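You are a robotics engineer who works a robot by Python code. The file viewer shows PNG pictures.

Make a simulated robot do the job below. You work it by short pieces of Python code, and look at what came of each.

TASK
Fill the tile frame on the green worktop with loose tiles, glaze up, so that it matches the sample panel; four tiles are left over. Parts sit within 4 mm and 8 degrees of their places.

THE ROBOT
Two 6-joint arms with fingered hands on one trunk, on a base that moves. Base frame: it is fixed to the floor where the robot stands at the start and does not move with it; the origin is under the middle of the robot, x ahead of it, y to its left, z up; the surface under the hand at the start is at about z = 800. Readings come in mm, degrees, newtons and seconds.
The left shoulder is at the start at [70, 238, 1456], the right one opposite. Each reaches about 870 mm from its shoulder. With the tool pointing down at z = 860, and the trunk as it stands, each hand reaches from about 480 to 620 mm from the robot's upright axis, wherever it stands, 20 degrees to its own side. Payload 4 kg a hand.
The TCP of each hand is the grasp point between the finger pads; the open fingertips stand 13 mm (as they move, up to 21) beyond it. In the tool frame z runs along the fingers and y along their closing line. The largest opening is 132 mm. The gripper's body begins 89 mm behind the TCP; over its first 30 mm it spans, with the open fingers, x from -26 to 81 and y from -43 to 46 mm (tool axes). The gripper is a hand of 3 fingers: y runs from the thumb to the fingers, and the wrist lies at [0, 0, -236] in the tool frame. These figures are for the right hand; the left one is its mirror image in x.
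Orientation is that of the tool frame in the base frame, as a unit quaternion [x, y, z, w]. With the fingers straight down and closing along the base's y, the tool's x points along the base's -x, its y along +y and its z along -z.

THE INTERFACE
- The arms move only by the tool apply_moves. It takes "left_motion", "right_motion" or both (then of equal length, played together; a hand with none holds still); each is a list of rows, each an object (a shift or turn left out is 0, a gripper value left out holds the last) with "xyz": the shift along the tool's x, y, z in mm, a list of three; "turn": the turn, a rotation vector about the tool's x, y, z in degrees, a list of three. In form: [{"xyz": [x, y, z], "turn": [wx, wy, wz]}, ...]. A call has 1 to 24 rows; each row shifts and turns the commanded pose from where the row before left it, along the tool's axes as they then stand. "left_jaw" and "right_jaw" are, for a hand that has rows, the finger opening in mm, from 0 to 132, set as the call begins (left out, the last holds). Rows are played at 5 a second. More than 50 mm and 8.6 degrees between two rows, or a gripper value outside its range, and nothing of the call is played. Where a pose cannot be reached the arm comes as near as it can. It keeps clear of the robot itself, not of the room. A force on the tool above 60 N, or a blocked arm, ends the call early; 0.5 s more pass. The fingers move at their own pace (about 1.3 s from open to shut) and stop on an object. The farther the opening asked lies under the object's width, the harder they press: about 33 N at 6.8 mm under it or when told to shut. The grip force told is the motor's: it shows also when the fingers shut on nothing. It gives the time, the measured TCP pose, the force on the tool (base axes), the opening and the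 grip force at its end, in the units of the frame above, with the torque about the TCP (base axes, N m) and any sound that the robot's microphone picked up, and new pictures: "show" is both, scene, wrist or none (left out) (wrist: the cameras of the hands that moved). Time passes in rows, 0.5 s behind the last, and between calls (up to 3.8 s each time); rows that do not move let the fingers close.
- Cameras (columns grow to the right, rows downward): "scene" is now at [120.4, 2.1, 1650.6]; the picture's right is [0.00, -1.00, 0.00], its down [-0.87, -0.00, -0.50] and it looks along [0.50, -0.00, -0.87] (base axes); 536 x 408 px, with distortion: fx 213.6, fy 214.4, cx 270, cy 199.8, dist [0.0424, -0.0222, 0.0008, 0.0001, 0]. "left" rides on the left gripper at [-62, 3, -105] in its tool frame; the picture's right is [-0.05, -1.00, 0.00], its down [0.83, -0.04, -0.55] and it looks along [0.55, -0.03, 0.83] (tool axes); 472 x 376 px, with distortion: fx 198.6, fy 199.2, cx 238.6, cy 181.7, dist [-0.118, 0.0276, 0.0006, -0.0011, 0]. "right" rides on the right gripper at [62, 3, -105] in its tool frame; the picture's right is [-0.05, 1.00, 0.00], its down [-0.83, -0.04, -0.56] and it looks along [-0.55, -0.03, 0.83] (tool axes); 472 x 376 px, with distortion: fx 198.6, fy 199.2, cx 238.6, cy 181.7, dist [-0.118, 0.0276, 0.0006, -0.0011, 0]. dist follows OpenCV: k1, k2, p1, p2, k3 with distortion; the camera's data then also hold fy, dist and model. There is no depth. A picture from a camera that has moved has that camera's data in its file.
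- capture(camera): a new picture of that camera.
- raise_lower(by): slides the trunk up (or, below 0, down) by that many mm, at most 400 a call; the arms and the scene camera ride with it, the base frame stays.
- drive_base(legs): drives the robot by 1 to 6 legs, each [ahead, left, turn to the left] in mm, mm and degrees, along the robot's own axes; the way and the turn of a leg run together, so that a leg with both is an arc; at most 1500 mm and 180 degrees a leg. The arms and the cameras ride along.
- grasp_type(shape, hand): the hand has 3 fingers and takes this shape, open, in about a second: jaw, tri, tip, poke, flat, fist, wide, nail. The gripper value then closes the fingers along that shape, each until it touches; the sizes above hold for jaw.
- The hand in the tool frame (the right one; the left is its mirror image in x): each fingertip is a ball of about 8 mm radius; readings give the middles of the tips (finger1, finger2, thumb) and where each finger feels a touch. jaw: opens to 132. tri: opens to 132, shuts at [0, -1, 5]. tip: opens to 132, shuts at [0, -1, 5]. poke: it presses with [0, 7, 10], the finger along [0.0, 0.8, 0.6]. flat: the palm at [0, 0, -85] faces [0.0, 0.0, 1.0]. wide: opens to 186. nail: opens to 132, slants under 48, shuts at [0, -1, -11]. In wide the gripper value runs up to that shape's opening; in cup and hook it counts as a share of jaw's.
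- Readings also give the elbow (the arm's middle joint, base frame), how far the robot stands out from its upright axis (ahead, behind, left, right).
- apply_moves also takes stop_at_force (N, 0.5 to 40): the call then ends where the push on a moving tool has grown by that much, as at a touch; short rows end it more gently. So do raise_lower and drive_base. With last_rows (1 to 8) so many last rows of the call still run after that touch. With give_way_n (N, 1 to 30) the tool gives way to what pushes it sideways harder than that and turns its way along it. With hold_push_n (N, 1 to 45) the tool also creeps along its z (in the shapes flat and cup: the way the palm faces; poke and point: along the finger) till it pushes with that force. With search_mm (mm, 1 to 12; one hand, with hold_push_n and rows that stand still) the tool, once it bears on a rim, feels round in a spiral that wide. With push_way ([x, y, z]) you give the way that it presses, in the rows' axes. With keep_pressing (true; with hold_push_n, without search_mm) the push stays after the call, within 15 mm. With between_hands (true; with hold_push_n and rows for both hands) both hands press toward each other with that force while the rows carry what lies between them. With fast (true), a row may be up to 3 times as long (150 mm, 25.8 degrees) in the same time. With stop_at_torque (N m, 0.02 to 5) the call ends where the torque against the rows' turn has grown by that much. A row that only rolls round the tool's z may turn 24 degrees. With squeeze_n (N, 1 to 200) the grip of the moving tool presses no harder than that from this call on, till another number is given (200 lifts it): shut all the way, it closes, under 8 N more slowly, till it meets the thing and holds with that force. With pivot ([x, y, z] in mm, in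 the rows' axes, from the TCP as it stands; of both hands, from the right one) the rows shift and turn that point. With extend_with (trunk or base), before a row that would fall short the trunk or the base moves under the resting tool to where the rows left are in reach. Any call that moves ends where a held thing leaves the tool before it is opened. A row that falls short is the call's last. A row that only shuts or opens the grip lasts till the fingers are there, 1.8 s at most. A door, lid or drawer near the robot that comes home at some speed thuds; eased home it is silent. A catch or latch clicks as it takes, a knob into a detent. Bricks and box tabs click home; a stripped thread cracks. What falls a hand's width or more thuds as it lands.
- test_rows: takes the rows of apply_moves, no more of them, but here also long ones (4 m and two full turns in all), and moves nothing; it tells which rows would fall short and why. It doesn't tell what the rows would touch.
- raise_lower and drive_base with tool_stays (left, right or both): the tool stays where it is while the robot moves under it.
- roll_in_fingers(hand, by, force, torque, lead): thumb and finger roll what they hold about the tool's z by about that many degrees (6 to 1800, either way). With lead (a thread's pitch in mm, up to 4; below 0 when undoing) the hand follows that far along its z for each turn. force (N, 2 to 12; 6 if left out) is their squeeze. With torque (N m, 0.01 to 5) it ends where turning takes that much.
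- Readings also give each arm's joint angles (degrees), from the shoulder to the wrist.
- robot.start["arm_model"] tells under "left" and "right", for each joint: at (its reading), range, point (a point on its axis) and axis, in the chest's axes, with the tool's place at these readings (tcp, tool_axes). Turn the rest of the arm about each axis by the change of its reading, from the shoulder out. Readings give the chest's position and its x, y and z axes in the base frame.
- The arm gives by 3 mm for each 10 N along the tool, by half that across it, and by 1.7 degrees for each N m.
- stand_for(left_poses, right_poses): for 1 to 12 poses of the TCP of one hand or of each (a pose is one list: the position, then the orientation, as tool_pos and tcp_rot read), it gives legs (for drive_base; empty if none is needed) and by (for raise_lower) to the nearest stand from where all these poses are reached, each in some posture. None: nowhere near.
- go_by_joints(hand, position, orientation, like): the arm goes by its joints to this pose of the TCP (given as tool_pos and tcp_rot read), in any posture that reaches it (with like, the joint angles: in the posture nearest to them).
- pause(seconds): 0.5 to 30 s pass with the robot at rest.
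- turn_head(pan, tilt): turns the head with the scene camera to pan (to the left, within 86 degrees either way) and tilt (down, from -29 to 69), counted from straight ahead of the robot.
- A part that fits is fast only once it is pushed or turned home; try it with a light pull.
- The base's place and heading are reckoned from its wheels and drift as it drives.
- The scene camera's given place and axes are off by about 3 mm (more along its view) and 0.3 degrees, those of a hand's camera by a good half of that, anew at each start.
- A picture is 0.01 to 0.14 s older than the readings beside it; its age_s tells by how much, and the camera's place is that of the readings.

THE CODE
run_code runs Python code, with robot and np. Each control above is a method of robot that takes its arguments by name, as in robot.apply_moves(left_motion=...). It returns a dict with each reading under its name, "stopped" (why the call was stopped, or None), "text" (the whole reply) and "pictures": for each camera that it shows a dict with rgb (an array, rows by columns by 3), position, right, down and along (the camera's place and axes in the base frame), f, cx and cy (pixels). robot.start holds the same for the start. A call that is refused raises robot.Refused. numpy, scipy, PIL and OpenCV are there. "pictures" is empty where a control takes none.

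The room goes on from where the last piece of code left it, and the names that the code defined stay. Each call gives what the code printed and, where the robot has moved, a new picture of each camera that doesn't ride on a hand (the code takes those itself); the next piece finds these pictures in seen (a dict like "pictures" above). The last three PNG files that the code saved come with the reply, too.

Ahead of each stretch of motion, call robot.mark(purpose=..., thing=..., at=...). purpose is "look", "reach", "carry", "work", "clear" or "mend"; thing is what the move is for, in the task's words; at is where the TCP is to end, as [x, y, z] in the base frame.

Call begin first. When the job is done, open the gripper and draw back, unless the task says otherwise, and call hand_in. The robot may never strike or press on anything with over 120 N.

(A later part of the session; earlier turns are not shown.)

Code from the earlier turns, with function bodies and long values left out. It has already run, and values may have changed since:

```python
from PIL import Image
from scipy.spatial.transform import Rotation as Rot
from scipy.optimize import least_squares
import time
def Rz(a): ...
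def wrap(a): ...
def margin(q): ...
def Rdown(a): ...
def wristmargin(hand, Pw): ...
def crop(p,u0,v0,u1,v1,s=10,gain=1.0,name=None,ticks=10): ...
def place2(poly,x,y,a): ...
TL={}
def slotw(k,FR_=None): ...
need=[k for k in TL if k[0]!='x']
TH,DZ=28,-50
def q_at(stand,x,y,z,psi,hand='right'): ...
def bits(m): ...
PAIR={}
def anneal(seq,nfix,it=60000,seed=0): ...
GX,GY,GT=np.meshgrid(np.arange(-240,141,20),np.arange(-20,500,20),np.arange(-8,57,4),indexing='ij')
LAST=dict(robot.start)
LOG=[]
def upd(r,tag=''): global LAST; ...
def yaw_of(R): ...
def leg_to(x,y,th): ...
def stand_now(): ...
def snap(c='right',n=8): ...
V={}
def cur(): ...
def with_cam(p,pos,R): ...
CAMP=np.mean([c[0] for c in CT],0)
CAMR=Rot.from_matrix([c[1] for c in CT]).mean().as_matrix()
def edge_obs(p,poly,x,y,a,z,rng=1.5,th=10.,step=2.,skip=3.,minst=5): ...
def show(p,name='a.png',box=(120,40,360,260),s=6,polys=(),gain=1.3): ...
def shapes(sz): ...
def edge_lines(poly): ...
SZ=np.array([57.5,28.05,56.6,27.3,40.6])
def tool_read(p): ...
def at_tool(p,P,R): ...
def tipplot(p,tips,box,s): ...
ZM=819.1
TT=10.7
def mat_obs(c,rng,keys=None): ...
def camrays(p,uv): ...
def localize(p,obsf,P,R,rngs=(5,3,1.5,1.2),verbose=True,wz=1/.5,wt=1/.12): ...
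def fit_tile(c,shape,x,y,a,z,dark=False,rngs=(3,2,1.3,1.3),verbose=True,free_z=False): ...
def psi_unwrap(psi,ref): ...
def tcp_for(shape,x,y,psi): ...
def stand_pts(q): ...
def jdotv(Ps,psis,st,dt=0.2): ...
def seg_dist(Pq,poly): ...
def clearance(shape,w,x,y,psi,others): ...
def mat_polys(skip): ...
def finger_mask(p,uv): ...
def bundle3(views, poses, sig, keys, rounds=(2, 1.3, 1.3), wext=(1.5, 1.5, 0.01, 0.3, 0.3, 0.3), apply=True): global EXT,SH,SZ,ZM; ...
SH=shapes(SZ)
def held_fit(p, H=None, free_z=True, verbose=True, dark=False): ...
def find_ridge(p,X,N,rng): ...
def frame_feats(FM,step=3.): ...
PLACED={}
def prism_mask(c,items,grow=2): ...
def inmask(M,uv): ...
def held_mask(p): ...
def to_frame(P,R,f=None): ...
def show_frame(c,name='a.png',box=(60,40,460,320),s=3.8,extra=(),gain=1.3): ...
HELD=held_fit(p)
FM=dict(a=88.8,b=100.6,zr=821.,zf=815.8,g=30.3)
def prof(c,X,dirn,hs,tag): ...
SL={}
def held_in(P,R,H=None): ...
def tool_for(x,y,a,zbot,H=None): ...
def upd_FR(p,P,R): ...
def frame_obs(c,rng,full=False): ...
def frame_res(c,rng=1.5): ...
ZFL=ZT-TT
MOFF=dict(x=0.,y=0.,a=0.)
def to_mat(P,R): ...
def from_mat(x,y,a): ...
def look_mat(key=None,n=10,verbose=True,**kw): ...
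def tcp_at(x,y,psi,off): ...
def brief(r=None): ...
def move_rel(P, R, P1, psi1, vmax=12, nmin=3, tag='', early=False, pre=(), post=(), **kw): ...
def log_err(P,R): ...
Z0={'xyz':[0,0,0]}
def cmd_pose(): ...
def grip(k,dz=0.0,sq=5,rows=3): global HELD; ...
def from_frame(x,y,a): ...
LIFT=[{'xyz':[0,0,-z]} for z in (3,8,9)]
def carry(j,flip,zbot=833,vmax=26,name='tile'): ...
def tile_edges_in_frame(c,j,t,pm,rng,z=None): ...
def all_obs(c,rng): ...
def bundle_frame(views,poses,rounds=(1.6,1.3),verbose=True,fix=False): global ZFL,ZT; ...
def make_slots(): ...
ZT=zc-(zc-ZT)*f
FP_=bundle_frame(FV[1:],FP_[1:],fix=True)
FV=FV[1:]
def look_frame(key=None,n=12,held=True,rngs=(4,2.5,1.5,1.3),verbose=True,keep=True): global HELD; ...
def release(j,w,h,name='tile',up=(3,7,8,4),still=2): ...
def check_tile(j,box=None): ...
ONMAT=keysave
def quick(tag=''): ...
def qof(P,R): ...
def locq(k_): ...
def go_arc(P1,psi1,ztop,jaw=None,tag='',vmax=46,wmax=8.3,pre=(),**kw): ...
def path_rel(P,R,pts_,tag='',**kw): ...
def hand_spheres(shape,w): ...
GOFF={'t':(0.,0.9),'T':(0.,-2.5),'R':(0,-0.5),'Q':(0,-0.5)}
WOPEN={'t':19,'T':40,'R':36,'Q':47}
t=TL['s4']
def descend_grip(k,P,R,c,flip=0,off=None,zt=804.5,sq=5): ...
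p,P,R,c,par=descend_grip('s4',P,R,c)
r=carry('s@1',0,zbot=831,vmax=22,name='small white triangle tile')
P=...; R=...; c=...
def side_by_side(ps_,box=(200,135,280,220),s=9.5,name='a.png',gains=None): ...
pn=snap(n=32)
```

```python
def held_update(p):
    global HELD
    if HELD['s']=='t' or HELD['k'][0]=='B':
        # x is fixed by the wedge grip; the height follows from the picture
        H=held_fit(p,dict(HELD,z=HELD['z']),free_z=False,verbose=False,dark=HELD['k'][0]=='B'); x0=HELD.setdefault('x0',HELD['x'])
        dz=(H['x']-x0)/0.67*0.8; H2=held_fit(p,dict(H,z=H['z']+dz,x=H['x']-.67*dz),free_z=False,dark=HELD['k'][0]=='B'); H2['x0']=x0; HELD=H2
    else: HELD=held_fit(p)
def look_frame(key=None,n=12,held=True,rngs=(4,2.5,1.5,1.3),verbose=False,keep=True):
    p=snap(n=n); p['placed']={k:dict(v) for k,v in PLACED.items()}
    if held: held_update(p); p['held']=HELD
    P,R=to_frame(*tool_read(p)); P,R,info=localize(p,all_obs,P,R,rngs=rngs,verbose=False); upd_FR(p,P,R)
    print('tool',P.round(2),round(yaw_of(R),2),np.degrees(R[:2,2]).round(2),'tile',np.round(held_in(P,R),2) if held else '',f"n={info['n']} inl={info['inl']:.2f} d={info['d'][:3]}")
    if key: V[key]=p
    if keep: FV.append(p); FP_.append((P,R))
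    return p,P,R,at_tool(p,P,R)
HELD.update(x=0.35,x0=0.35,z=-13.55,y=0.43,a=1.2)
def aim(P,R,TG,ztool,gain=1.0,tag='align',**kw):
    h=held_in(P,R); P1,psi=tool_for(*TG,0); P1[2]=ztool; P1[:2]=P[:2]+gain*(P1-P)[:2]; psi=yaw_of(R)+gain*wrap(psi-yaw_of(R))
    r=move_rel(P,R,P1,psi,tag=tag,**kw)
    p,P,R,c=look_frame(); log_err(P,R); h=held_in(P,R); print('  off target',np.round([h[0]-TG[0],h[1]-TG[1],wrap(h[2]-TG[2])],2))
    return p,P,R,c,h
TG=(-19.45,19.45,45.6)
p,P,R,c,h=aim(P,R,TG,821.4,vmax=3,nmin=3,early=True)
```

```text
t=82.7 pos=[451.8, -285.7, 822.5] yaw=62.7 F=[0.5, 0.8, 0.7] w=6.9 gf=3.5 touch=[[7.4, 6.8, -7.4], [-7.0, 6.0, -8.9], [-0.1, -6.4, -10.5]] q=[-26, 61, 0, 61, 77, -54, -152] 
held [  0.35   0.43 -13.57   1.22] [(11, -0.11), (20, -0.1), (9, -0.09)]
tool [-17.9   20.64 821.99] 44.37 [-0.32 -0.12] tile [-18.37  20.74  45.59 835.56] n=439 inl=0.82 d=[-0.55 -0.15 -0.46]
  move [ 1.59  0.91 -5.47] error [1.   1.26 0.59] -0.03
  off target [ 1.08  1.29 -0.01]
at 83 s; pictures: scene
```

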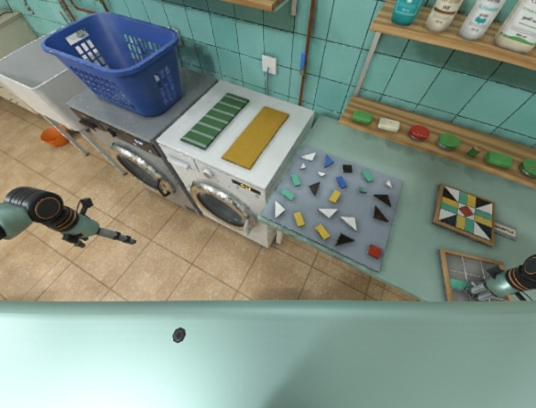

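```python
def gaps(h,j):
    # smallest gap of the tile to its cell's walls and to tiles in that cell (mm), per edge
    s=SL[j]; poly=place2(SH[s['s']],*h[:3]); lo=[];hi=[]
    for v in (s['x'],s['y']):
        if abs(v)<FM['g']: lo.append(-FM['g']+.97); hi.append(FM['g']-.97)
        elif v>0: lo.append(FM['g']+.97); hi.append(FM['a']-.05)
        else: lo.append(-FM['a']+.05); hi.append(-FM['g']-.97)
    g={'-x':poly[:,0].min()-lo[0],'+x':hi[0]-poly[:,0].max(),'-y':poly[:,1].min()-lo[1],'+y':hi[1]-poly[:,1].max()}
    for j2,t in PLACED.items():
        if j2==j or not(lo[0]<t['x']<hi[0] and lo[1]<t['y']<hi[1]): continue
        q=place2(SH[t['s']],t['x'],t['y'],t['a']); n1,d1=edge_lines(q); n2,d2=edge_lines(poly)
        g[j2]=max(((poly@n1.T)-d1).min(0).max(),((q@n2.T)-d2).min(0).max())
    return {k:round(float(v),2) for k,v in g.items() if v<5}
p,P,R,c,h=aim(P,R,TG,821.5,gain=0.75,tag='trim',vmax=2,nmin=2); print(gaps(h,'s@1'))
```

```text
t=83.6 pos=[452.4, -288.4, 821.7] yaw=62.7 F=[-0.7, 0.4, 0.7] w=6.9 gf=3.7 touch=[[7.3, 7.1, -7.0], [-6.7, 5.6, -7.8], [0.2, -6.9, -10.5]] q=[-26, 61, 0, 61, 77, -54, -152] 
held [  0.34   0.39 -13.62   1.13] [(11, -0.11), (20, -0.1), (9, -0.2)]
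tool [-18.64  19.12 821.33] 44.36 [-0.33 -0.1 ] tile [-19.08  19.19  45.49 834.95] n=442 inl=0.82 d=[ 0.98  1.43 -0.68]
  move [-0.75 -0.94 -0.49] error [ 0.01 -0.58 -0.17] -0.02
  off target [ 0.37 -0.26 -0.11]
{'-x': 1.19, '+y': 1.0}
at 84 s; pictures: scene
```

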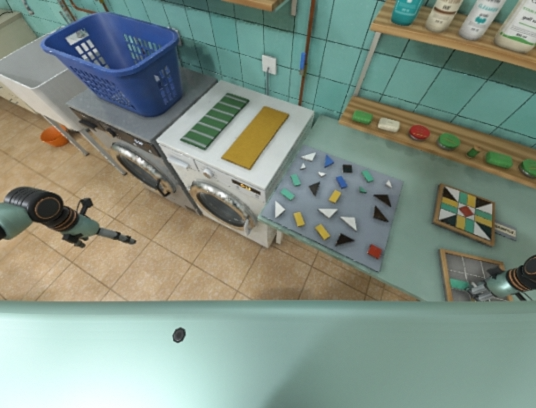

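```python
p,P,R,c=release('s@1',19,h,'small white triangle tile',up=(3,6,6,3)); t=PLACED['s@1']; print(gaps((t['x'],t['y'],t['a']),'s@1'))
```

```text
t=86.0 pos=[451.1, -286.7, 838.5] yaw=62.5 F=[0.1, 0.3, -0.3] w=17.3 gf=0.1 touch=None q=[-31, 65, 0, 66, 82, -52, -149] 
tool [-18.61  20.54 839.42] 44.33 [-0.26 -0.11] tile  n=425 inl=0.83 d=[-0.18 -0.26  0.49]
tile [-18.66  20.16  43.59 821.61] [(20, -0.0), (34, 0.0), (19, -0.0)] mad 0.09
tile [-19.22  19.68  43.55 823.19] [(20, -0.15), (34, -0.1), (19, -0.19)] mad 0.1
off slot [ 0.37  0.09 -1.45] free z -1.58
{'-x': 0.67, '+y': 0.43}
at 86 s; pictures: scene, a.png
```

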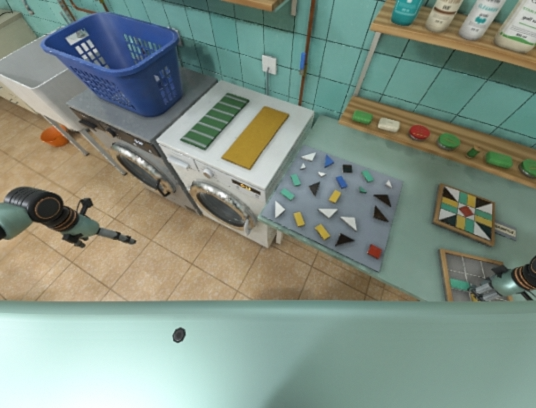

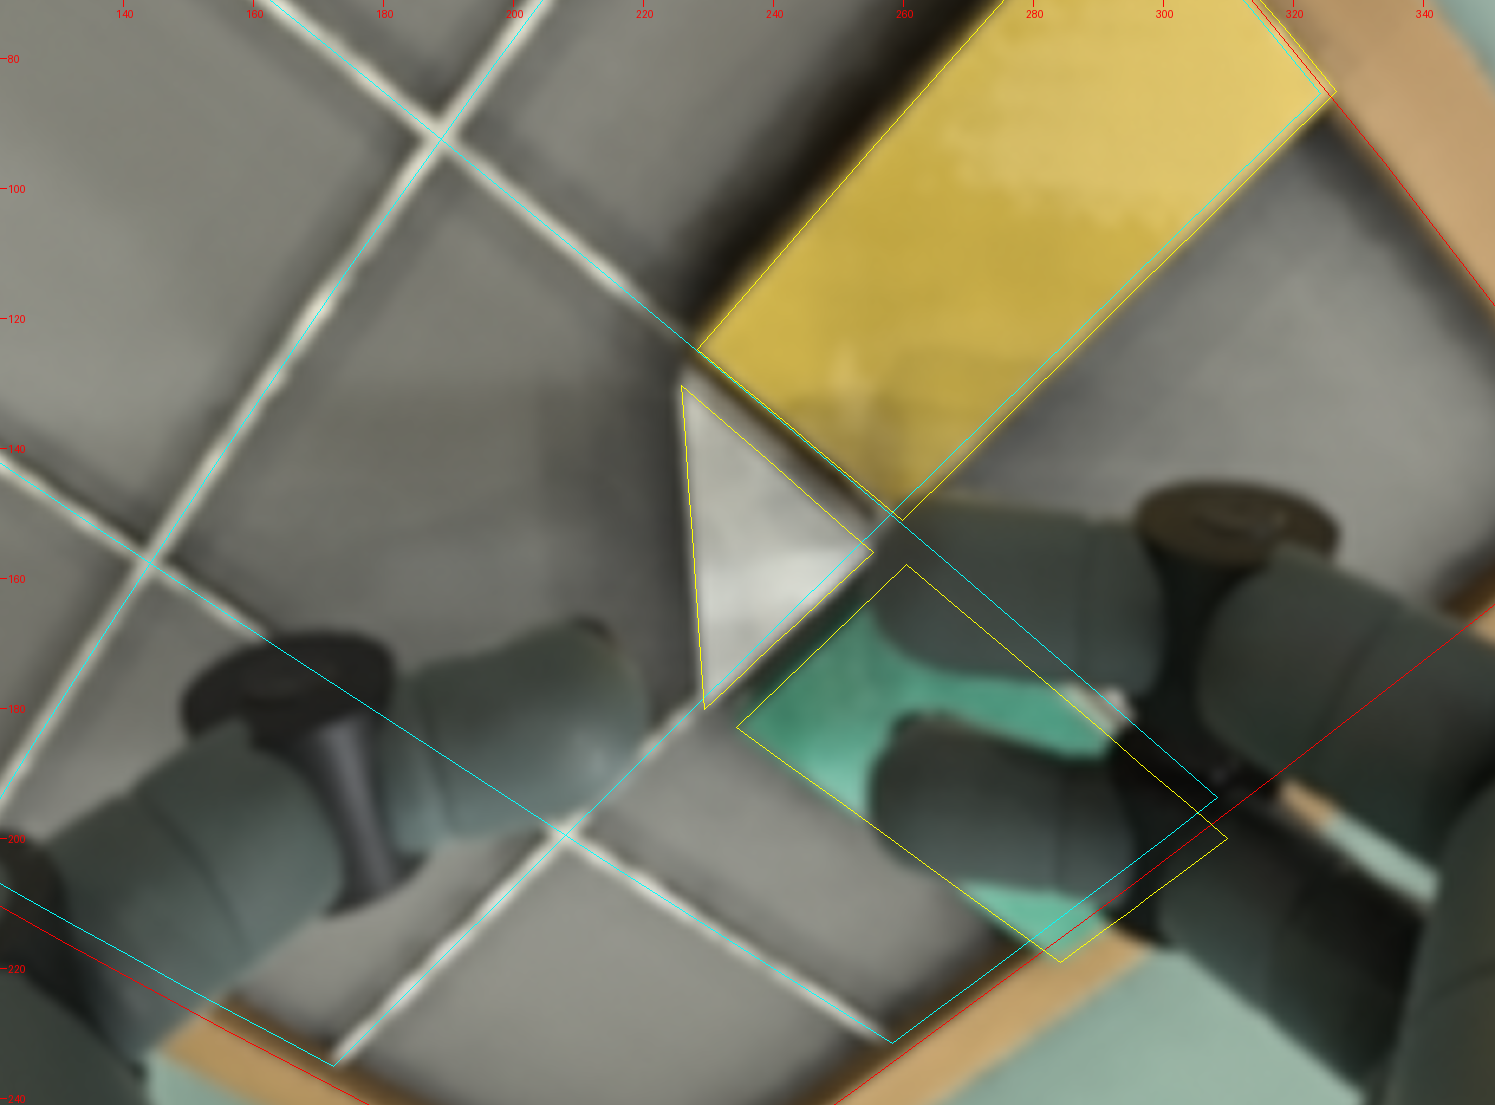

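```python
SZ[3]=26.95; SH=shapes(SZ); make_slots()
FP_=bundle_frame(FV,FP_,verbose=False)
def reach_b(x,y,zs=(804,845),bx=None,by=None,th=None):
    c,s=np.cos(np.radians(th)),np.sin(np.radians(th)); dx=x-bx; dy=y-by; ms=[];be=[]
    for z in zs:
        m,(q1,q2,q4,q6)=wristmargin('right',np.stack([c*dx+s*dy,-s*dx+c*dy,np.full(np.shape(dx),z-1455.4-DZ)],-1)); ms.append(m)
        q1,q2,q4=map(np.radians,(q1,q2,q4)); fx=np.sin(q4); fz=-np.cos(q4)*np.cos(q2); fy=-np.cos(q4)*np.sin(q2)
        be.append(np.degrees(np.arctan2(fy,fx*np.cos(q1)-fz*np.sin(q1)))+th)
    return np.minimum(*ms),be[0]
def setup_plan(mmin=5):
    global GX,GY,GT,PAIR,need,free,CURB
    bx,by,th,_=stand_now()
    g=np.meshgrid(np.arange(-200,141,20),np.arange(-20,480,20),np.arange(0,53,4),indexing='ij')
    GX,GY,GT=[np.r_[v,a.ravel()] for v,a in zip((bx,by,th),g)]
    need=[k for k in TL if k in ONMAT and k[0]!='x']; free=[j for j in SL if j not in PLACED]
    RT={k:reach_b(*from_mat(TL[k]['x'],TL[k]['y'],0)[:2],bx=GX,by=GY,th=GT) for k in need}; RS={j:reach_b(*slotw(j)[:2],zs=(812,845),bx=GX,by=GY,th=GT) for j in free}
    PAIR={}; first=np.zeros(len(GX),bool); first[0]=True; CURB=bits(first)
    for k in need:
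        for j in free:
            if j[0]!=k[0]: continue
            t=TL[k]; s=slotw(j); n={'R':2,'Q':4}.get(t['s'],1); L=[]; ta=t['a']+MOFF['a']
            for i1 in range(n):
                for i2 in range(n):
                    qa=wrap(RT[k][1]-ta-360/n*i1-90); qb=wrap(RS[j][1]-s[2]-360/n*i2-90)
                    m0=np.minimum.reduce([RT[k][0],RS[j][0],169-abs(qa),169-abs(qb)]); m0[0]+=2
                    pa=np.round(RT[k][1]-90-qa,1); pb=np.round(RS[j][1]-90-qb,1)
                    for a,b in set(zip(pa[m0>=mmin],pb[m0>=mmin])):
                        m=np.where((abs(pa-a)<1)&(abs(pb-b)<1),m0,-50); ok=m>=mmin
                        if not any(abs(e['pa']-a)<1 and abs(e['pb']-b)<1 for e in L):
                            L.append(dict(m=m,b=bits(ok),pa=a,pb=b,f=(360//n*i1,360//n*i2),c=np.array([GX[ok].mean(),GY[ok].mean(),5*GT[ok].mean()]),d=np.hypot(t['x']-s[0],t['y']-s[1])))
            if L: PAIR[k,j]=L
    global PSI0,C0
    PSI0=yaw_of(cur()[1]); b0=float(reach_b(*cur()[0][:2],zs=(cur()[0][2],)*2,bx=bx,by=by,th=th)[1]); PSI0=psi_unwrap(PSI0,b0-90-LAST['right_joint angles'][6]); C0=np.array([bx,by,5*th])
def cost(seq,det=False):
    c=0; cur_=CURB; last=C0; pb=PSI0; placed=set(PLACED); groups=[0]
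    for n,(k,j,o) in enumerate(seq):
        L=PAIR.get((k,j))
        if not L: c+=200; continue
        e=L[o%len(L)]
        if cur_&e['b']: cur_&=e['b']
        else:
            cur_=e['b']; c+=5+float(np.linalg.norm(e['c']-last))/120; last=e['c']
            if n: groups.append(n)
        c+=max(e['d']/130,abs(e['pa']-e['pb'])/38)+max(e['d']/220,abs(e['pa']-pb)/60)+(abs(e['pa']-e['pb'])+abs(e['pa']-pb))/150; pb=e['pb']
        q=int(j[2])
        if j[0]=='s': c+=3*any(a in placed for a in (f'G@{q}',f'Y@{(q+1)%4}',f'W@{q}',f'B@{q}'))
        if j[0]=='R': c+=50*sum(f's@{i}' not in placed for i in range(4))
        if j[0]=='G' and f'Y@{q}' not in placed and f'W@{q}' not in placed: c-=1
        if j[0]=='Y' and f'G@{q}' not in placed and f'B@{(q-1)%4}' not in placed: c-=1
        placed.add(j)
    return (c,groups) if det else c
def show_plan(seq):
    c,g=cost(seq,True); print(round(c,1)); g=g+[len(seq)]; plan=[]
    for a,b in zip(g,g[1:]):
        es=[PAIR[k,j][o%len(PAIR[k,j])] for k,j,o in seq[a:b]]; m=np.minimum.reduce([e['m'] for e in es]); i=0 if (a==0 and m[0]>=5) else m.argmax()
        items=[(k,j,e['f'][0],e['f'][1],round(e['pa']),round(e['pb'])) for (k,j,o),e in zip(seq[a:b],es)]
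        print('stand',GX[i],GY[i],GT[i],'margin',m[i].round(1),items); plan.append(((float(GX[i]),float(GY[i]),float(GT[i])),items))
    return plan
def replan(seeds=4,it=80000):
    setup_plan(); s0=[]
    for cl in 'sGYWBR': s0+=[(k,j,0) for k,j in zip([k for k in need if k[0]==cl],[j for j in free if j[0]==cl])]
    return show_plan(min((anneal(s0,0,it=it,seed=s) for s in range(seeds)),key=lambda b:b[0])[1])
t0=time.time(); PLAN=replan(6); print(time.time()-t0,PSI0)
```

```text
{'a': 90.92, 'b': 103.35, 'zr': 818.66, 'zf': 814.56, 'g': 30.57, 'rho': 1.31, 'e': -0.29} ZT 822.61
{'G@1': (-0.7, 0.7, -0.1), 'Y@2': (-0.6, -0.2, 0.5), 's@1': (0.4, -0.1, -1.4)}
169.4
stand 60.0 300.0 28.0 margin 5.1 [('s3', 's@0', 0, 0, 102, -27), ('s1', 's@3', 0, 0, 36, -117), ('G3', 'G@0', 180, 180, -133, -162), ('s2', 's@2', 0, 0, -176, -207)]
stand 100.0 420.0 20.0 margin 6.2 [('Y3', 'Y@1', 180, 180, -133, -72), ('B4', 'B@1', 0, 0, -43, -207), ('W1', 'W@1', 0, 0, -222, -27)]
stand 120.0 320.0 16.0 margin 6.7 [('W3', 'W@0', 0, 0, -106, -117), ('G1', 'G@2', 180, 0, -130, -162), ('W2', 'W@2', 0, 0, -239, -297)]
stand -40.0 160.0 36.0 margin 6.0 [('Y2', 'Y@3', 180, 0, -183, -72), ('B1', 'B@2', 0, 0, -104, -117), ('G4', 'G@3', 180, 0, -99, -72), ('B3', 'B@0', 0, 0, 11, 63), ('RD', 'R@0', 90, 0, 88, 63)]
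stand -60.0 100.0 48.0 margin 6.9 [('B2', 'B@3', 0, 0, 57, -27), ('Y4', 'Y@0', 180, 180, -118, -162), ('W4', 'W@3', 0, 0, -150, -207)]
26.279033184051514 62.5169198069743
at 86 s; pictures: none, as the robot has not moved
```

```python
def held_fit6(p,H,sig=(3.,3.),verbose=True,zsig=None):
    # pose with tilt; axes: tool put at the origin pointing down (X=-tool x, Y=tool y, Z up)
    R0=Rdown(0); v=R0@np.array([H['x'],H['y'],H['z']]); par=np.array([v[0],v[1],v[2],H['a'],0,0.]); poly=SH[H['s']]; dark=H['k'][0]=='B'; z0=v[2]
    def cam(q):
        Rt=Rot.from_rotvec([q[4],q[5],0],degrees=True).as_matrix()@Rz(np.radians(q[3])); return Rt.T@(R0@CAMP-q[:3]),Rt.T@R0@CAMR
    finger_mask(p,np.zeros((1,2)))
    for rng in (2,1.3,1.3):
        o=edge_obs(with_cam(p,*cam(par)),poly,0,0,0,0,rng=rng,th=TT,step=1.,skip=2.5,minst=4)
        if dark: o={a:b[o['side']<0.4] for a,b in o.items()}
        dr=camrays(p,o['uv'])
        def raw(q):
            pos,Rc=cam(q); D=dr@Rc.T; E=pos[:2]-D[:,:2]*(pos[2]/D[:,2])[:,None]; return ((E-o['pts'])*o['ns']).sum(1)*o['k']
        def res(q):
            r=raw(q); return np.r_[np.sign(r)*np.sqrt(np.log1p((r/.25)**2))*0.5,q[4]/sig[0],q[5]/sig[1],(q[2]-z0)/(zsig or 50)]
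        par=least_squares(res,par).x
    r=raw(par); w=R0.T@par[:3]
    if verbose: print(np.round(w,2),'yaw',par[3].round(2),'tilt',par[4:].round(2),[round(float(np.median(r[o['ids']==i])),2) for i in range(len(poly)) if (o['ids']==i).any()])
    return w,par
for k_,H in [('g4',V['f3']['held']),('g5',V['f3']['held']),('f2',V['f3']['held']),('f3',V['f3']['held']),('f4',V['f3']['held']),('Y1g',V['f8']['held']),('f6',V['f8']['held']),('f8',V['f8']['held']),('f10',V['f8']['held']),('s4g',V['f11']['held']),('f11',V['f11']['held'])]:
    print(k_,end=' '); held_fit6(V[k_],H)
```

```text
g4 [ -1.28  -0.82 -14.05] yaw -0.31 tilt [-0.28 -0.17] [-0.01, 0.0, -0.0, -0.03]
g5 [ -1.35  -1.6  -13.54] yaw -0.05 tilt [ 0.63 -0.65] [-0.01, -0.02, 0.0, 0.0]
f2 [ -1.37  -1.6  -13.22] yaw -0.09 tilt [ 0.04 -1.03] [-0.04, 0.06, -0.03, 0.01]
f3 [ -1.2   -1.67 -13.82] yaw -0.06 tilt [-0.08 -0.16] [0.0, 0.0, -0.0, 0.0]
f4 [ -1.57  -1.6  -13.21] yaw -0.21 tilt [-0.44 -0.67] [0.0, -0.0, -0.0, 0.01]
Y1g [  4.99  -0.82 -13.59] yaw 0.03 tilt [ 0.03 -0.88] [0.0, -0.04, 0.01, 0.01]
f6 [  4.59  -1.04 -13.17] yaw -0.17 tilt [ 0.21 -0.87] [-0.05, 0.01, 0.0, 0.0]
f8 [  4.57  -0.96 -13.09] yaw -0.04 tilt [ 0.27 -1.  ] [0.0, -0.0, 0.02, -0.0]
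f10 [  4.79  -1.01 -13.59] yaw 0.01 tilt [ 0.46 -0.45] [0.01, 0.0, -0.0, 0.0]
s4g [  0.17   0.09 -13.87] yaw 0.26 tilt [ 0.13 -0.39] [-0.01, 0.0, 0.0]
f11 [ -0.02   0.35 -12.88] yaw 1.3 tilt [ 0.56 -0.47] [-0.0, -0.0, 0.01]
at 86 s; pictures: none, as the robot has not moved
```

```python
def bundle_frame(views,poses,rounds=(1.6,1.3),verbose=False):
    global ZT,ZFL
    reads=[tool_read(q) for q in views]; nv=len(views); ks=['a','b','zr','zf','g','rho','e']; js=[j for j in PLACED if not PLACED[j].get('bad')]; i1=6*nv; i2=i1+8
    x=np.r_[np.zeros(i1),[FM[k] for k in ks],ZT,np.ravel([[PLACED[j][a] for a in 'xya'] for j in js])]; xs=x.copy()
    def tp(i,x): d=x[6*i:6*i+6]; return poses[i][0]+d[:3],Rot.from_rotvec(d[3:],degrees=True).as_matrix()@poses[i][1]
    for p in views: finger_mask(p,np.zeros((1,2)))
    zax=[(Rz(np.radians(yaw_of(po_[1])-yaw_of(r[1])))@r[1])[:2,2] for r,po_ in zip(reads,poses)]
    rob=lambda r:np.sign(r)*np.sqrt(np.log1p((r/.25)**2))*0.6
    for rng in rounds:
        O=[]
        for i,p in enumerate(views):
            c=at_tool(p,*tp(i,x)); uv,X,N,k,K,sil,vis=frame_obs(c,rng,full=True); T=[]
            for j in p['placed']:
                if j not in js or p['placed'][j].get('ver',0)!=PLACED[j].get('ver',0): continue
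                o=tile_edges_in_frame(c,j,PLACED[j],p['placed'],rng)
                if len(o['k']): T.append((camrays(p,o['uv']),o['pts'],o['ns'],o['k'],np.full(len(o['k']),js.index(j))))
            O.append((camrays(p,uv),N,k,K,sil,vis,[np.concatenate(a) for a in zip(*T)]))
        def res_view(i,x):
            a,b,zr,zf,g,rho,e,zt=x[i1:i2]; Tt=x[i2:].reshape(-1,3); dr,N,k,K,sil,vis,T=O[i]
            P,R=tp(i,x); pos=P+R@CAMP; RR=(R@CAMR).T; D=dr@RR; z=np.where(K<3,zr,zf); E=pos[:2]+D[:,:2]*((z-pos[2])/D[:,2])[:,None]
            out=[rob(((E*N).sum(1)-np.array([b,-a,-a,g])[K]+sil*rho+vis*e*.5)*k)*np.where(K==2,.5,1)]
            if T:
                D=T[0]@RR; E=pos[:2]+D[:,:2]*((zt-pos[2])/D[:,2])[:,None]-Tt[T[4],:2]; an=np.radians(Tt[T[4],2]); c_,s_=np.cos(an),np.sin(an)
                out.append(rob(((np.stack([c_*E[:,0]+s_*E[:,1],-s_*E[:,0]+c_*E[:,1]],1)-T[1])*T[2]).sum(1)*T[3]))
            return np.concatenate(out+[[(P[2]-reads[i][0][2])/.5],np.degrees(R[:2,2]-zax[i])/.08])
        def prior(x):
            a,b,zr,zf,g,rho,e,zt=x[i1:i2]; return np.r_[(rho-.5)/.5,(b-a-12)/.1,(g-30.5)/.01,(a-90.5)/.02,(x-xs)[i2:]*.3,(x-xs)[i1:i2]*.1]
        for it in range(6):   # Gauss-Newton with a sparse layout
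            Hs=np.zeros((len(x),len(x))); gs=np.zeros(len(x))
            for i in list(range(nv))+[None]:
                f=(lambda x:prior(x)) if i is None else (lambda x:res_view(i,x))
                idx=list(range(i1,len(x))) if i is None else list(range(6*i,6*i+6))+list(range(i1,i2))+([i2+3*j+m for j in set(O[i][6][4]) for m in range(3)] if O[i][6] else [])
                r0=f(x); J=np.empty((len(r0),len(idx)))
                for n,ix in enumerate(idx): x2=x.copy(); x2[ix]+=1e-3; J[:,n]=(f(x2)-r0)/1e-3
                Hs[np.ix_(idx,idx)]+=J.T@J; gs[idx]+=J.T@r0
            x=x-0.8*np.linalg.solve(Hs+np.eye(len(x))*.5,gs)
        for k,v in zip(ks,x[i1:]): FM[k]=v
        ZT=x[i2-1]; ZFL=ZT-TT
        for n,j in enumerate(js): PLACED[j].update(x=x[i2+3*n],y=x[i2+3*n+1],a=x[i2+3*n+2])
    print({k:round(float(v),2) for k,v in FM.items()},'ZT',round(ZT,2)); make_slots()
    if verbose:
        for i in range(nv): print(i,(res_view(i,x)[-3:]*[.5,.08,.08]).round(2),end=' '); frame_res(at_tool(views[i],*tp(i,x)))
    print({j:tuple(np.round([PLACED[j]['x']-SL[j]['x'],PLACED[j]['y']-SL[j]['y'],wrap((PLACED[j]['a']-SL[j]['a'])*(n:={'R':2,'Q':4}.get(SL[j]['s'],1)))/n],1).tolist()) for j in js})
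    return [tp(i,x) for i in range(nv)]
FP_=bundle_frame(FV,FP_,rounds=(2,1.6,1.3,1.3),verbose=True)
```

```text
{'a': 90.53, 'b': 102.91, 'zr': 819.1, 'zf': 814.99, 'g': 30.49, 'rho': 1.15, 'e': -0.2} ZT 822.89
0 [-0.3  -0.01  0.02] O(1, 0):21/-0.00 O(-1, 0):47/-0.00 I(0, -1):57/0.00 W(1, 0):23/-0.42 W(-1, 0):14/-0.08 W(0, 1):46/0.65 r(1, 0):28/-0.00 r(-1, 0):26/-0.00 r(0, -1):37/0.00
1 [-0.   -0.04  0.03] O(1, 0):17/0.07 O(-1, 0):18/-0.15 I(0, -1):47/-0.00 W(1, 0):42/-0.33 W(-1, 0):10/-0.08 r(1, 0):32/-0.10 r(-1, 0):29/-0.00 r(0, 1):7/-0.10 r(0, -1):42/-0.00
2 [-0.06 -0.05 -0.03] O(1, 0):18/0.08 O(-1, 0):17/-0.08 I(0, -1):46/-0.00 W(1, 0):36/-0.29 W(-1, 0):10/-0.26 r(1, 0):31/-0.10 r(-1, 0):31/0.00 r(0, 1):7/-0.19 r(0, -1):41/-0.00
3 [-0.41 -0.02 -0.02] O(1, 0):16/-0.00 O(-1, 0):47/0.00 I(0, -1):47/-0.06 W(1, 0):20/-0.41 W(-1, 0):11/-0.26 W(0, 1):51/0.66 r(1, 0):33/-0.09 r(-1, 0):33/0.00 r(0, 1):3/-0.10 r(0, -1):44/0.15
4 [ 1.17 -0.   -0.01] O(-1, 0):7/-0.10 O(0, 1):37/-0.00 O(0, -1):32/-0.00 W(0, 1):31/0.17 W(0, -1):24/-0.42 r(-1, 0):34/0.00 r(0, 1):11/-0.11 r(0, -1):22/-0.03
5 [ 0.3  -0.01  0.04] O(-1, 0):15/0.00 O(0, 1):34/0.00 O(0, -1):26/0.07 W(1, 0):6/-0.80 W(0, 1):28/0.23 W(0, -1):22/-0.43 r(-1, 0):34/0.00 r(0, 1):14/-0.17 r(0, -1):19/-0.00
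6 [-0.4  -0.03  0.02] O(-1, 0):29/-0.10 O(0, 1):33/-0.00 O(0, -1):27/0.06 W(1, 0):7/-0.72 W(0, 1):27/0.27 W(0, -1):21/-0.48 r(-1, 0):27/-0.00 r(0, 1):12/-0.13 r(0, -1):18/-0.00
7 [ 0.3   0.   -0.02] O(-1, 0):29/-0.00 O(0, 1):33/-0.00 O(0, -1):24/-0.00 W(1, 0):7/-0.80 W(0, 1):26/0.28 W(0, -1):20/-0.37 r(-1, 0):31/0.00 r(0, 1):14/-0.21 r(0, -1):18/-0.05
8 [-0.14  0.02 -0.  ] O(-1, 0):29/0.00 O(0, 1):33/-0.00 O(0, -1):27/-0.00 W(1, 0):7/-0.80 W(0, 1):27/0.25 W(0, -1):21/-0.45 r(-1, 0):26/-0.00 r(0, 1):13/-0.18 r(0, -1):18/-0.03
9 [-0.13  0.   -0.02] O(-1, 0):23/-0.00 O(0, 1):36/0.06 O(0, -1):32/0.06 W(1, 0):4/-0.65 W(0, 1):30/0.16 W(0, -1):24/-0.40 r(-1, 0):29/-0.06 r(0, 1):11/-0.16 r(0, -1):22/-0.06
10 [0.27 0.02 0.01] O(1, 0):45/-0.00 O(-1, 0):38/0.06 O(0, 1):39/-0.28 O(0, -1):42/-0.04 W(-1, 0):38/0.00 W(0, 1):42/0.05 W(0, -1):29/-0.38 r(1, 0):39/0.09 r(-1, 0):25/0.00 r(0, 1):23/-0.00 r(0, -1):44/0.00
11 [-0.23  0.01 -0.02] O(1, 0):44/0.00 O(-1, 0):36/0.06 O(0, 1):39/-0.20 O(0, -1):41/-0.00 W(-1, 0):38/-0.12 W(0, 1):40/0.11 W(0, -1):30/-0.37 r(1, 0):39/0.08 r(-1, 0):26/0.00 r(0, 1):23/-0.08 r(0, -1):44/-0.00
12 [-0.47  0.04  0.  ] O(1, 0):45/0.00 O(-1, 0):35/0.05 O(0, 1):38/-0.27 O(0, -1):41/-0.04 W(-1, 0):39/-0.00 W(0, 1):41/0.11 W(0, -1):30/-0.36 r(1, 0):38/0.08 r(-1, 0):26/0.00 r(0, 1):23/-0.08 r(0, -1):42/0.00
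13 [ 0.78 -0.01 -0.05] O(1, 0):47/0.00 O(-1, 0):38/0.06 O(0, 1):38/-0.27 O(0, -1):43/-0.05 W(-1, 0):39/-0.00 W(0, 1):42/0.00 W(0, -1):31/-0.39 r(1, 0):38/0.09 r(-1, 0):25/0.00 r(0, 1):19/-0.09 r(0, -1):47/0.00
{'G@1': (-0.7, 0.7, -0.1), 'Y@2': (-0.6, -0.2, 0.5), 's@1': (0.5, 0.0, -1.4)}
at 86 s; pictures: none, as the robot has not moved
```

```python
_fo=frame_obs
def frame_obs(c,rng,full=False):
    o=_fo(c,rng,full=True); m=o[4]!=2
    return tuple(a[m] for a in (o if full else o[:4]))
NAMES={'s':'small white triangle tile','G':'green strip tile','Y':'yellow strip tile','W':'white triangle tile','B':'black triangle tile','R':'red square tile'}
def drive(st,k):
    t=TL[k]; x_,y_,_=from_mat(t['x'],t['y'],0); robot.mark(purpose='reach',thing=NAMES[k[0]],at=[float(x_),float(y_),805.])
    r=upd(robot.drive_base(legs=[leg_to(*st)]),'drive'); brief(); print(r['robot x, y, heading']); return r
def check_items(items):
    st=stand_now()
    for k,j,f1,f2,_,_ in items:
        t=TL[k]; x_,y_,a_=from_mat(t['x'],t['y'],t['a']+f1); s=slotw(j)
        qs=[q_at(st,x_,y_,z,a_) for z in (804,835)]+[q_at(st,s[0],s[1],z,s[2]+f2) for z in (812,840)]
        print(k,j,[None if q is None else (int(margin(q).argmin()),round(margin(q).min(),1)) for q in qs])
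def hover(k,flip=0,off=None,w=None,z=826,wmax=14):
    t=TL[k]; psi=t['a']+flip; x_,y_,a_=from_mat(*tcp_at(t['x'],t['y'],psi,off or GOFF[t['s']]),psi)
    robot.mark(purpose='reach',thing=NAMES[k[0]],at=[float(x_),float(y_),805.])
    r=go_arc([x_,y_,z],a_,845,jaw=w or WOPEN[t['s']],tag='hover',wmax=wmax)
    return look_mat(k+'h',rngs=(9,6,3,1.5,1.2))
r=drive(PLAN[0][0],'s3'); check_items(PLAN[0][1])
```

```text
t=88.2 pos=[578.0, -183.2, 839.4] yaw=58.4 F=[0.4, 0.7, -0.4] w=17.3 gf=0.1 touch=None q=[-31, 65, 0, 66, 82, -52, -149] 
[62.0, 303.7, 27.7]
s3 s@0 [(6, np.float64(7.8)), (6, np.float64(7.7)), (0, np.float64(25.0)), (0, np.float64(11.9))]
s1 s@3 [(3, np.float64(38.2)), (5, np.float64(37.1)), (3, np.float64(31.4)), (0, np.float64(27.6))]
G3 G@0 [(1, np.float64(7.3)), (1, np.float64(6.0)), (0, np.float64(38.5)), (0, np.float64(27.0))]
s2 s@2 [(1, np.float64(13.7)), (1, np.float64(13.0)), (0, np.float64(30.5)), (0, np.float64(16.7))]
at 88 s; pictures: scene
```

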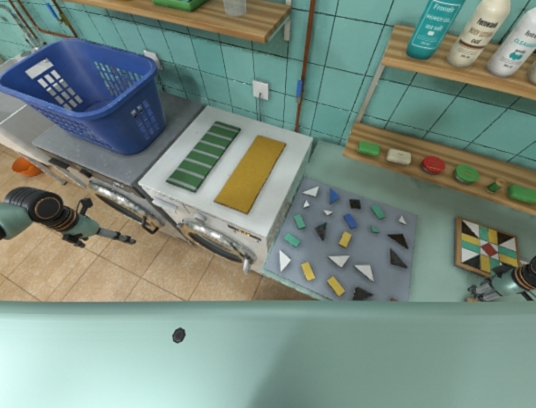

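```python
import inspect
print(LIFT,Z0,SH)
from PIL import Image
p=snap('scene',n=3); Image.fromarray(np.clip(p['rgb'],0,255).astype(np.uint8)).resize((1072*3//2,816*3//2),Image.BICUBIC).save('a.png')
p=snap('right',n=3); Image.fromarray(np.clip(p['rgb'],0,255).astype(np.uint8)).resize((944,752),Image.BICUBIC).save('b.png')
```

```text
[{'xyz': [0, 0, -3]}, {'xyz': [0, 0, -8]}, {'xyz': [0, 0, -9]}] {'xyz': [0, 0, 0]} {'R': array([[ 28.75606654,  14.00102241],
       [-28.75606654,  14.00102241],
       [-28.75606654, -14.00102241],
       [ 28.75606654, -14.00102241]]), 'T': array([[  0.        ,  26.56520301],
       [-39.84780451, -13.2826015 ],
       [ 39.84780451, -13.2826015 ]]), 't': array([[  0.        ,  12.70435184],
       [-19.05652775,  -6.35217592],
       [ 19.05652775,  -6.35217592]]), 'Q': array([[ 19.95,  19.95],
       [-19.95,  19.95],
       [-19.95, -19.95],
       [ 19.95, -19.95]])}
at 88 s; pictures: a.png, b.png
```

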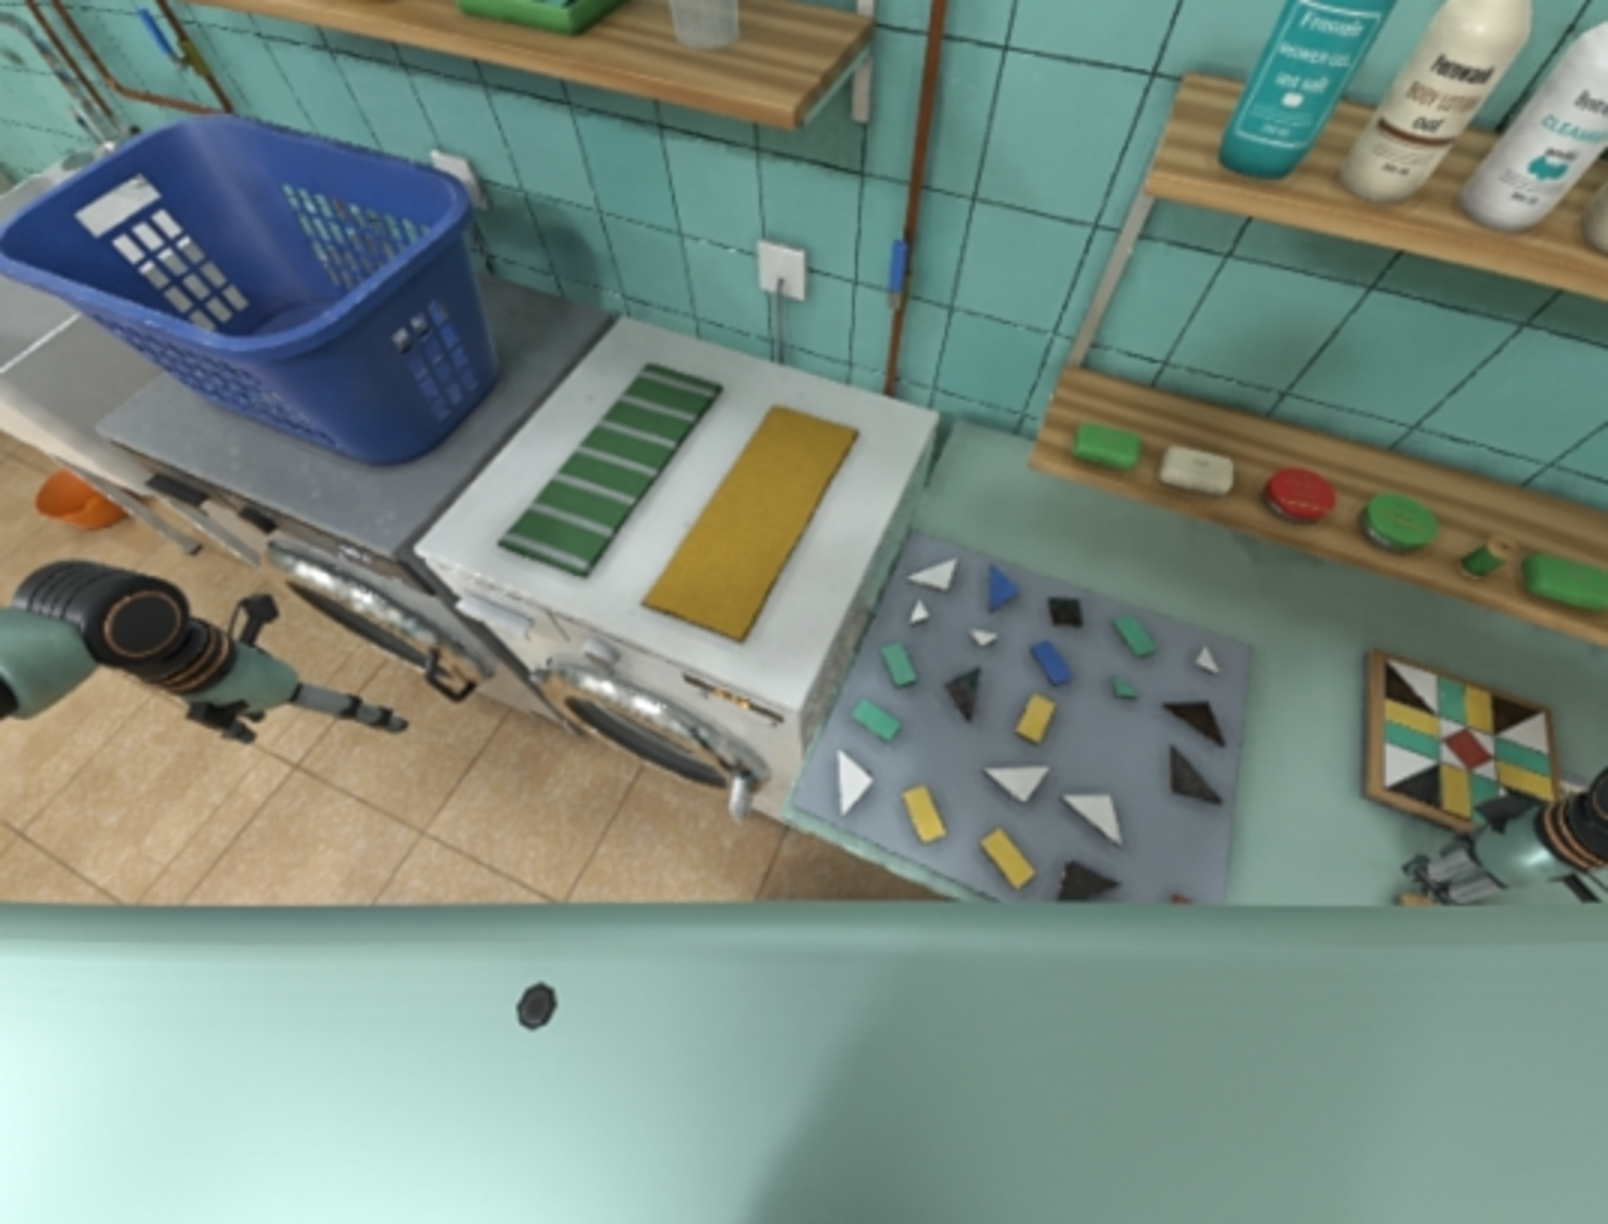

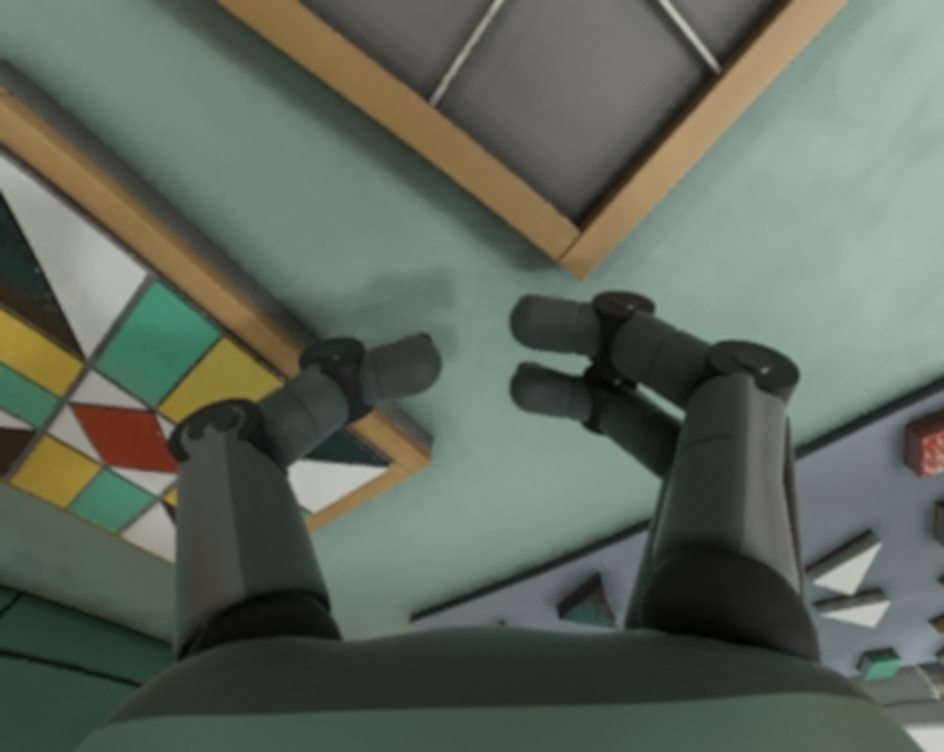

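```python
t=TL['s3']; own={'own':place2(SH['t'],t['x'],t['y'],t['a'])}
for w in (13,15,17,19):
    for oy in (0.9,0,-1,-2.3):
        for ox in (0,):
            x,y=tcp_at(t['x'],t['y'],t['a'],(ox,oy))
            Hs=hand_spheres('nail',w); XY=np.array([x,y])+Hs[:,:2]@Rdown(t['a'])[:2,:2].T
            d=seg_dist(XY,own['own'])-Hs[:,3]
            print(w,oy,clearance('nail',w,x,y,t['a'],mat_polys('s3')),'own f',d[0].round(1),'thumb',d[14].round(1))
print(place2(SH['T'],TL['xB']['x'],TL['xB']['y'],TL['xB']['a']), own)
for tag,r in LOG:
    if tag in('close',): print(tag,r['right_gripper_width'],r['right_fingertips'])
print(LAST['right_gripper_width'],LAST['right_fingertips'])
```

```text
13 0.9 (-2.3, 'xB') own f 0.9 thumb 0.5
13 0 (-2.1, 'xB') own f 1.5 thumb -0.4
13 -1 (-1.7, 'xB') own f 2.2 thumb -1.4
13 -2.3 (-1.1, 'xB') own f 3.2 thumb -2.7
15 0.9 (-2.4, 'xB') own f 1.6 thumb 1.5
15 0 (-2.3, 'xB') own f 2.2 thumb 0.6
15 -1 (-2.1, 'xB') own f 3.0 thumb -0.4
15 -2.3 (-1.6, 'xB') own f 3.9 thumb -1.7
17 0.9 (-2.4, 'xB') own f 2.3 thumb 2.5
17 0 (-2.4, 'xB') own f 3.0 thumb 1.6
17 -1 (-2.3, 'xB') own f 3.7 thumb 0.6
17 -2.3 (-2.0, 'xB') own f 4.6 thumb -0.7
19 0.9 (-2.4, 'xB') own f 3.0 thumb 3.5
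19 0 (-2.4, 'xB') own f 3.7 thumb 2.6
19 -1 (-2.4, 'xB') own f 4.4 thumb 1.6
19 -2.3 (-2.2, 'xB') own f 5.3 thumb 0.3
[[713.78717172 318.72678086]
 [737.91424685 369.65397688]
 [662.8599757  342.853856  ]] {'own': array([[613.71644806, 337.37618633],
       [636.34294566, 322.73569091],
       [628.35694348, 360.00268393]])}
close 9.3 [[12.0, 11.1, 4.8], [-11.3, 10.4, 4.8], [0.7, -13.9, 3.7]]
close 15.8 [[11.6, 15.8, 5.0], [-12.6, 15.2, 5.5], [-0.2, -17.2, 4.7]]
close 29.3 [[11.2, 20.2, -11.0], [-11.8, 20.7, -11.6], [0.0, -24.6, -12.2]]
close 25.1 [[11.6, 20.2, -10.8], [-11.3, 20.7, -10.8], [-0.1, -21.6, -12.8]]
close 9.0 [[11.6, 12.3, -11.1], [-11.6, 11.3, -10.9], [-0.3, -14.1, -11.9]]
17.3 [[11.9, 17.0, -10.4], [-11.9, 16.2, -11.0], [-0.1, -18.6, -11.5]]
at 88 s; pictures: none, as the robot has not moved
```

```python
p,P,R,c=hover('s3',off=(0,0.3),w=17)
t=TL['s3']; par,per=fit_tile(c,'t',t['x'],t['y'],t['a'],ZM); print(MOFF, (R.T@(np.r_[par[:2],ZM]-P)).round(2))
show(c,box=(60,20,420,300),s=4,polys=[(q,ZM,'yellow') for q in mat_polys('').values()])
```

```text
rows 14 turn 44 margins [36. 22. 99. 55. 84. 24.  8.]
t=92.1 pos=[625.8, 341.2, 825.2] yaw=102.2 F=[-0.4, 0.5, -0.1] w=17.3 gf=0.0 touch=None q=[18, -1, 0, 68, -1, -87, -164] 
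loc {'n': 261, 'mad': 0.2056597641053325, 'inl': 0.7318007662835249, 'd': array([-1.77, -0.07,  0.18, -0.07, -0.11,  0.21])}
tool [625.7  341.01 824.98] 102.15 [ 0.05 -0.28]
tile [ 626.17  340.06 -257.5   818.88] [(17, 0.2), (34, 0.1), (18, 0.15)] mad 0.1
{'x': np.float64(-0.04010707761767662), 'y': np.float64(-1.1539445461824585), 'a': np.float64(0.12084022723178123)} [ 1.   -0.26  6.1 ]
at 92 s; pictures: scene, a.png
```

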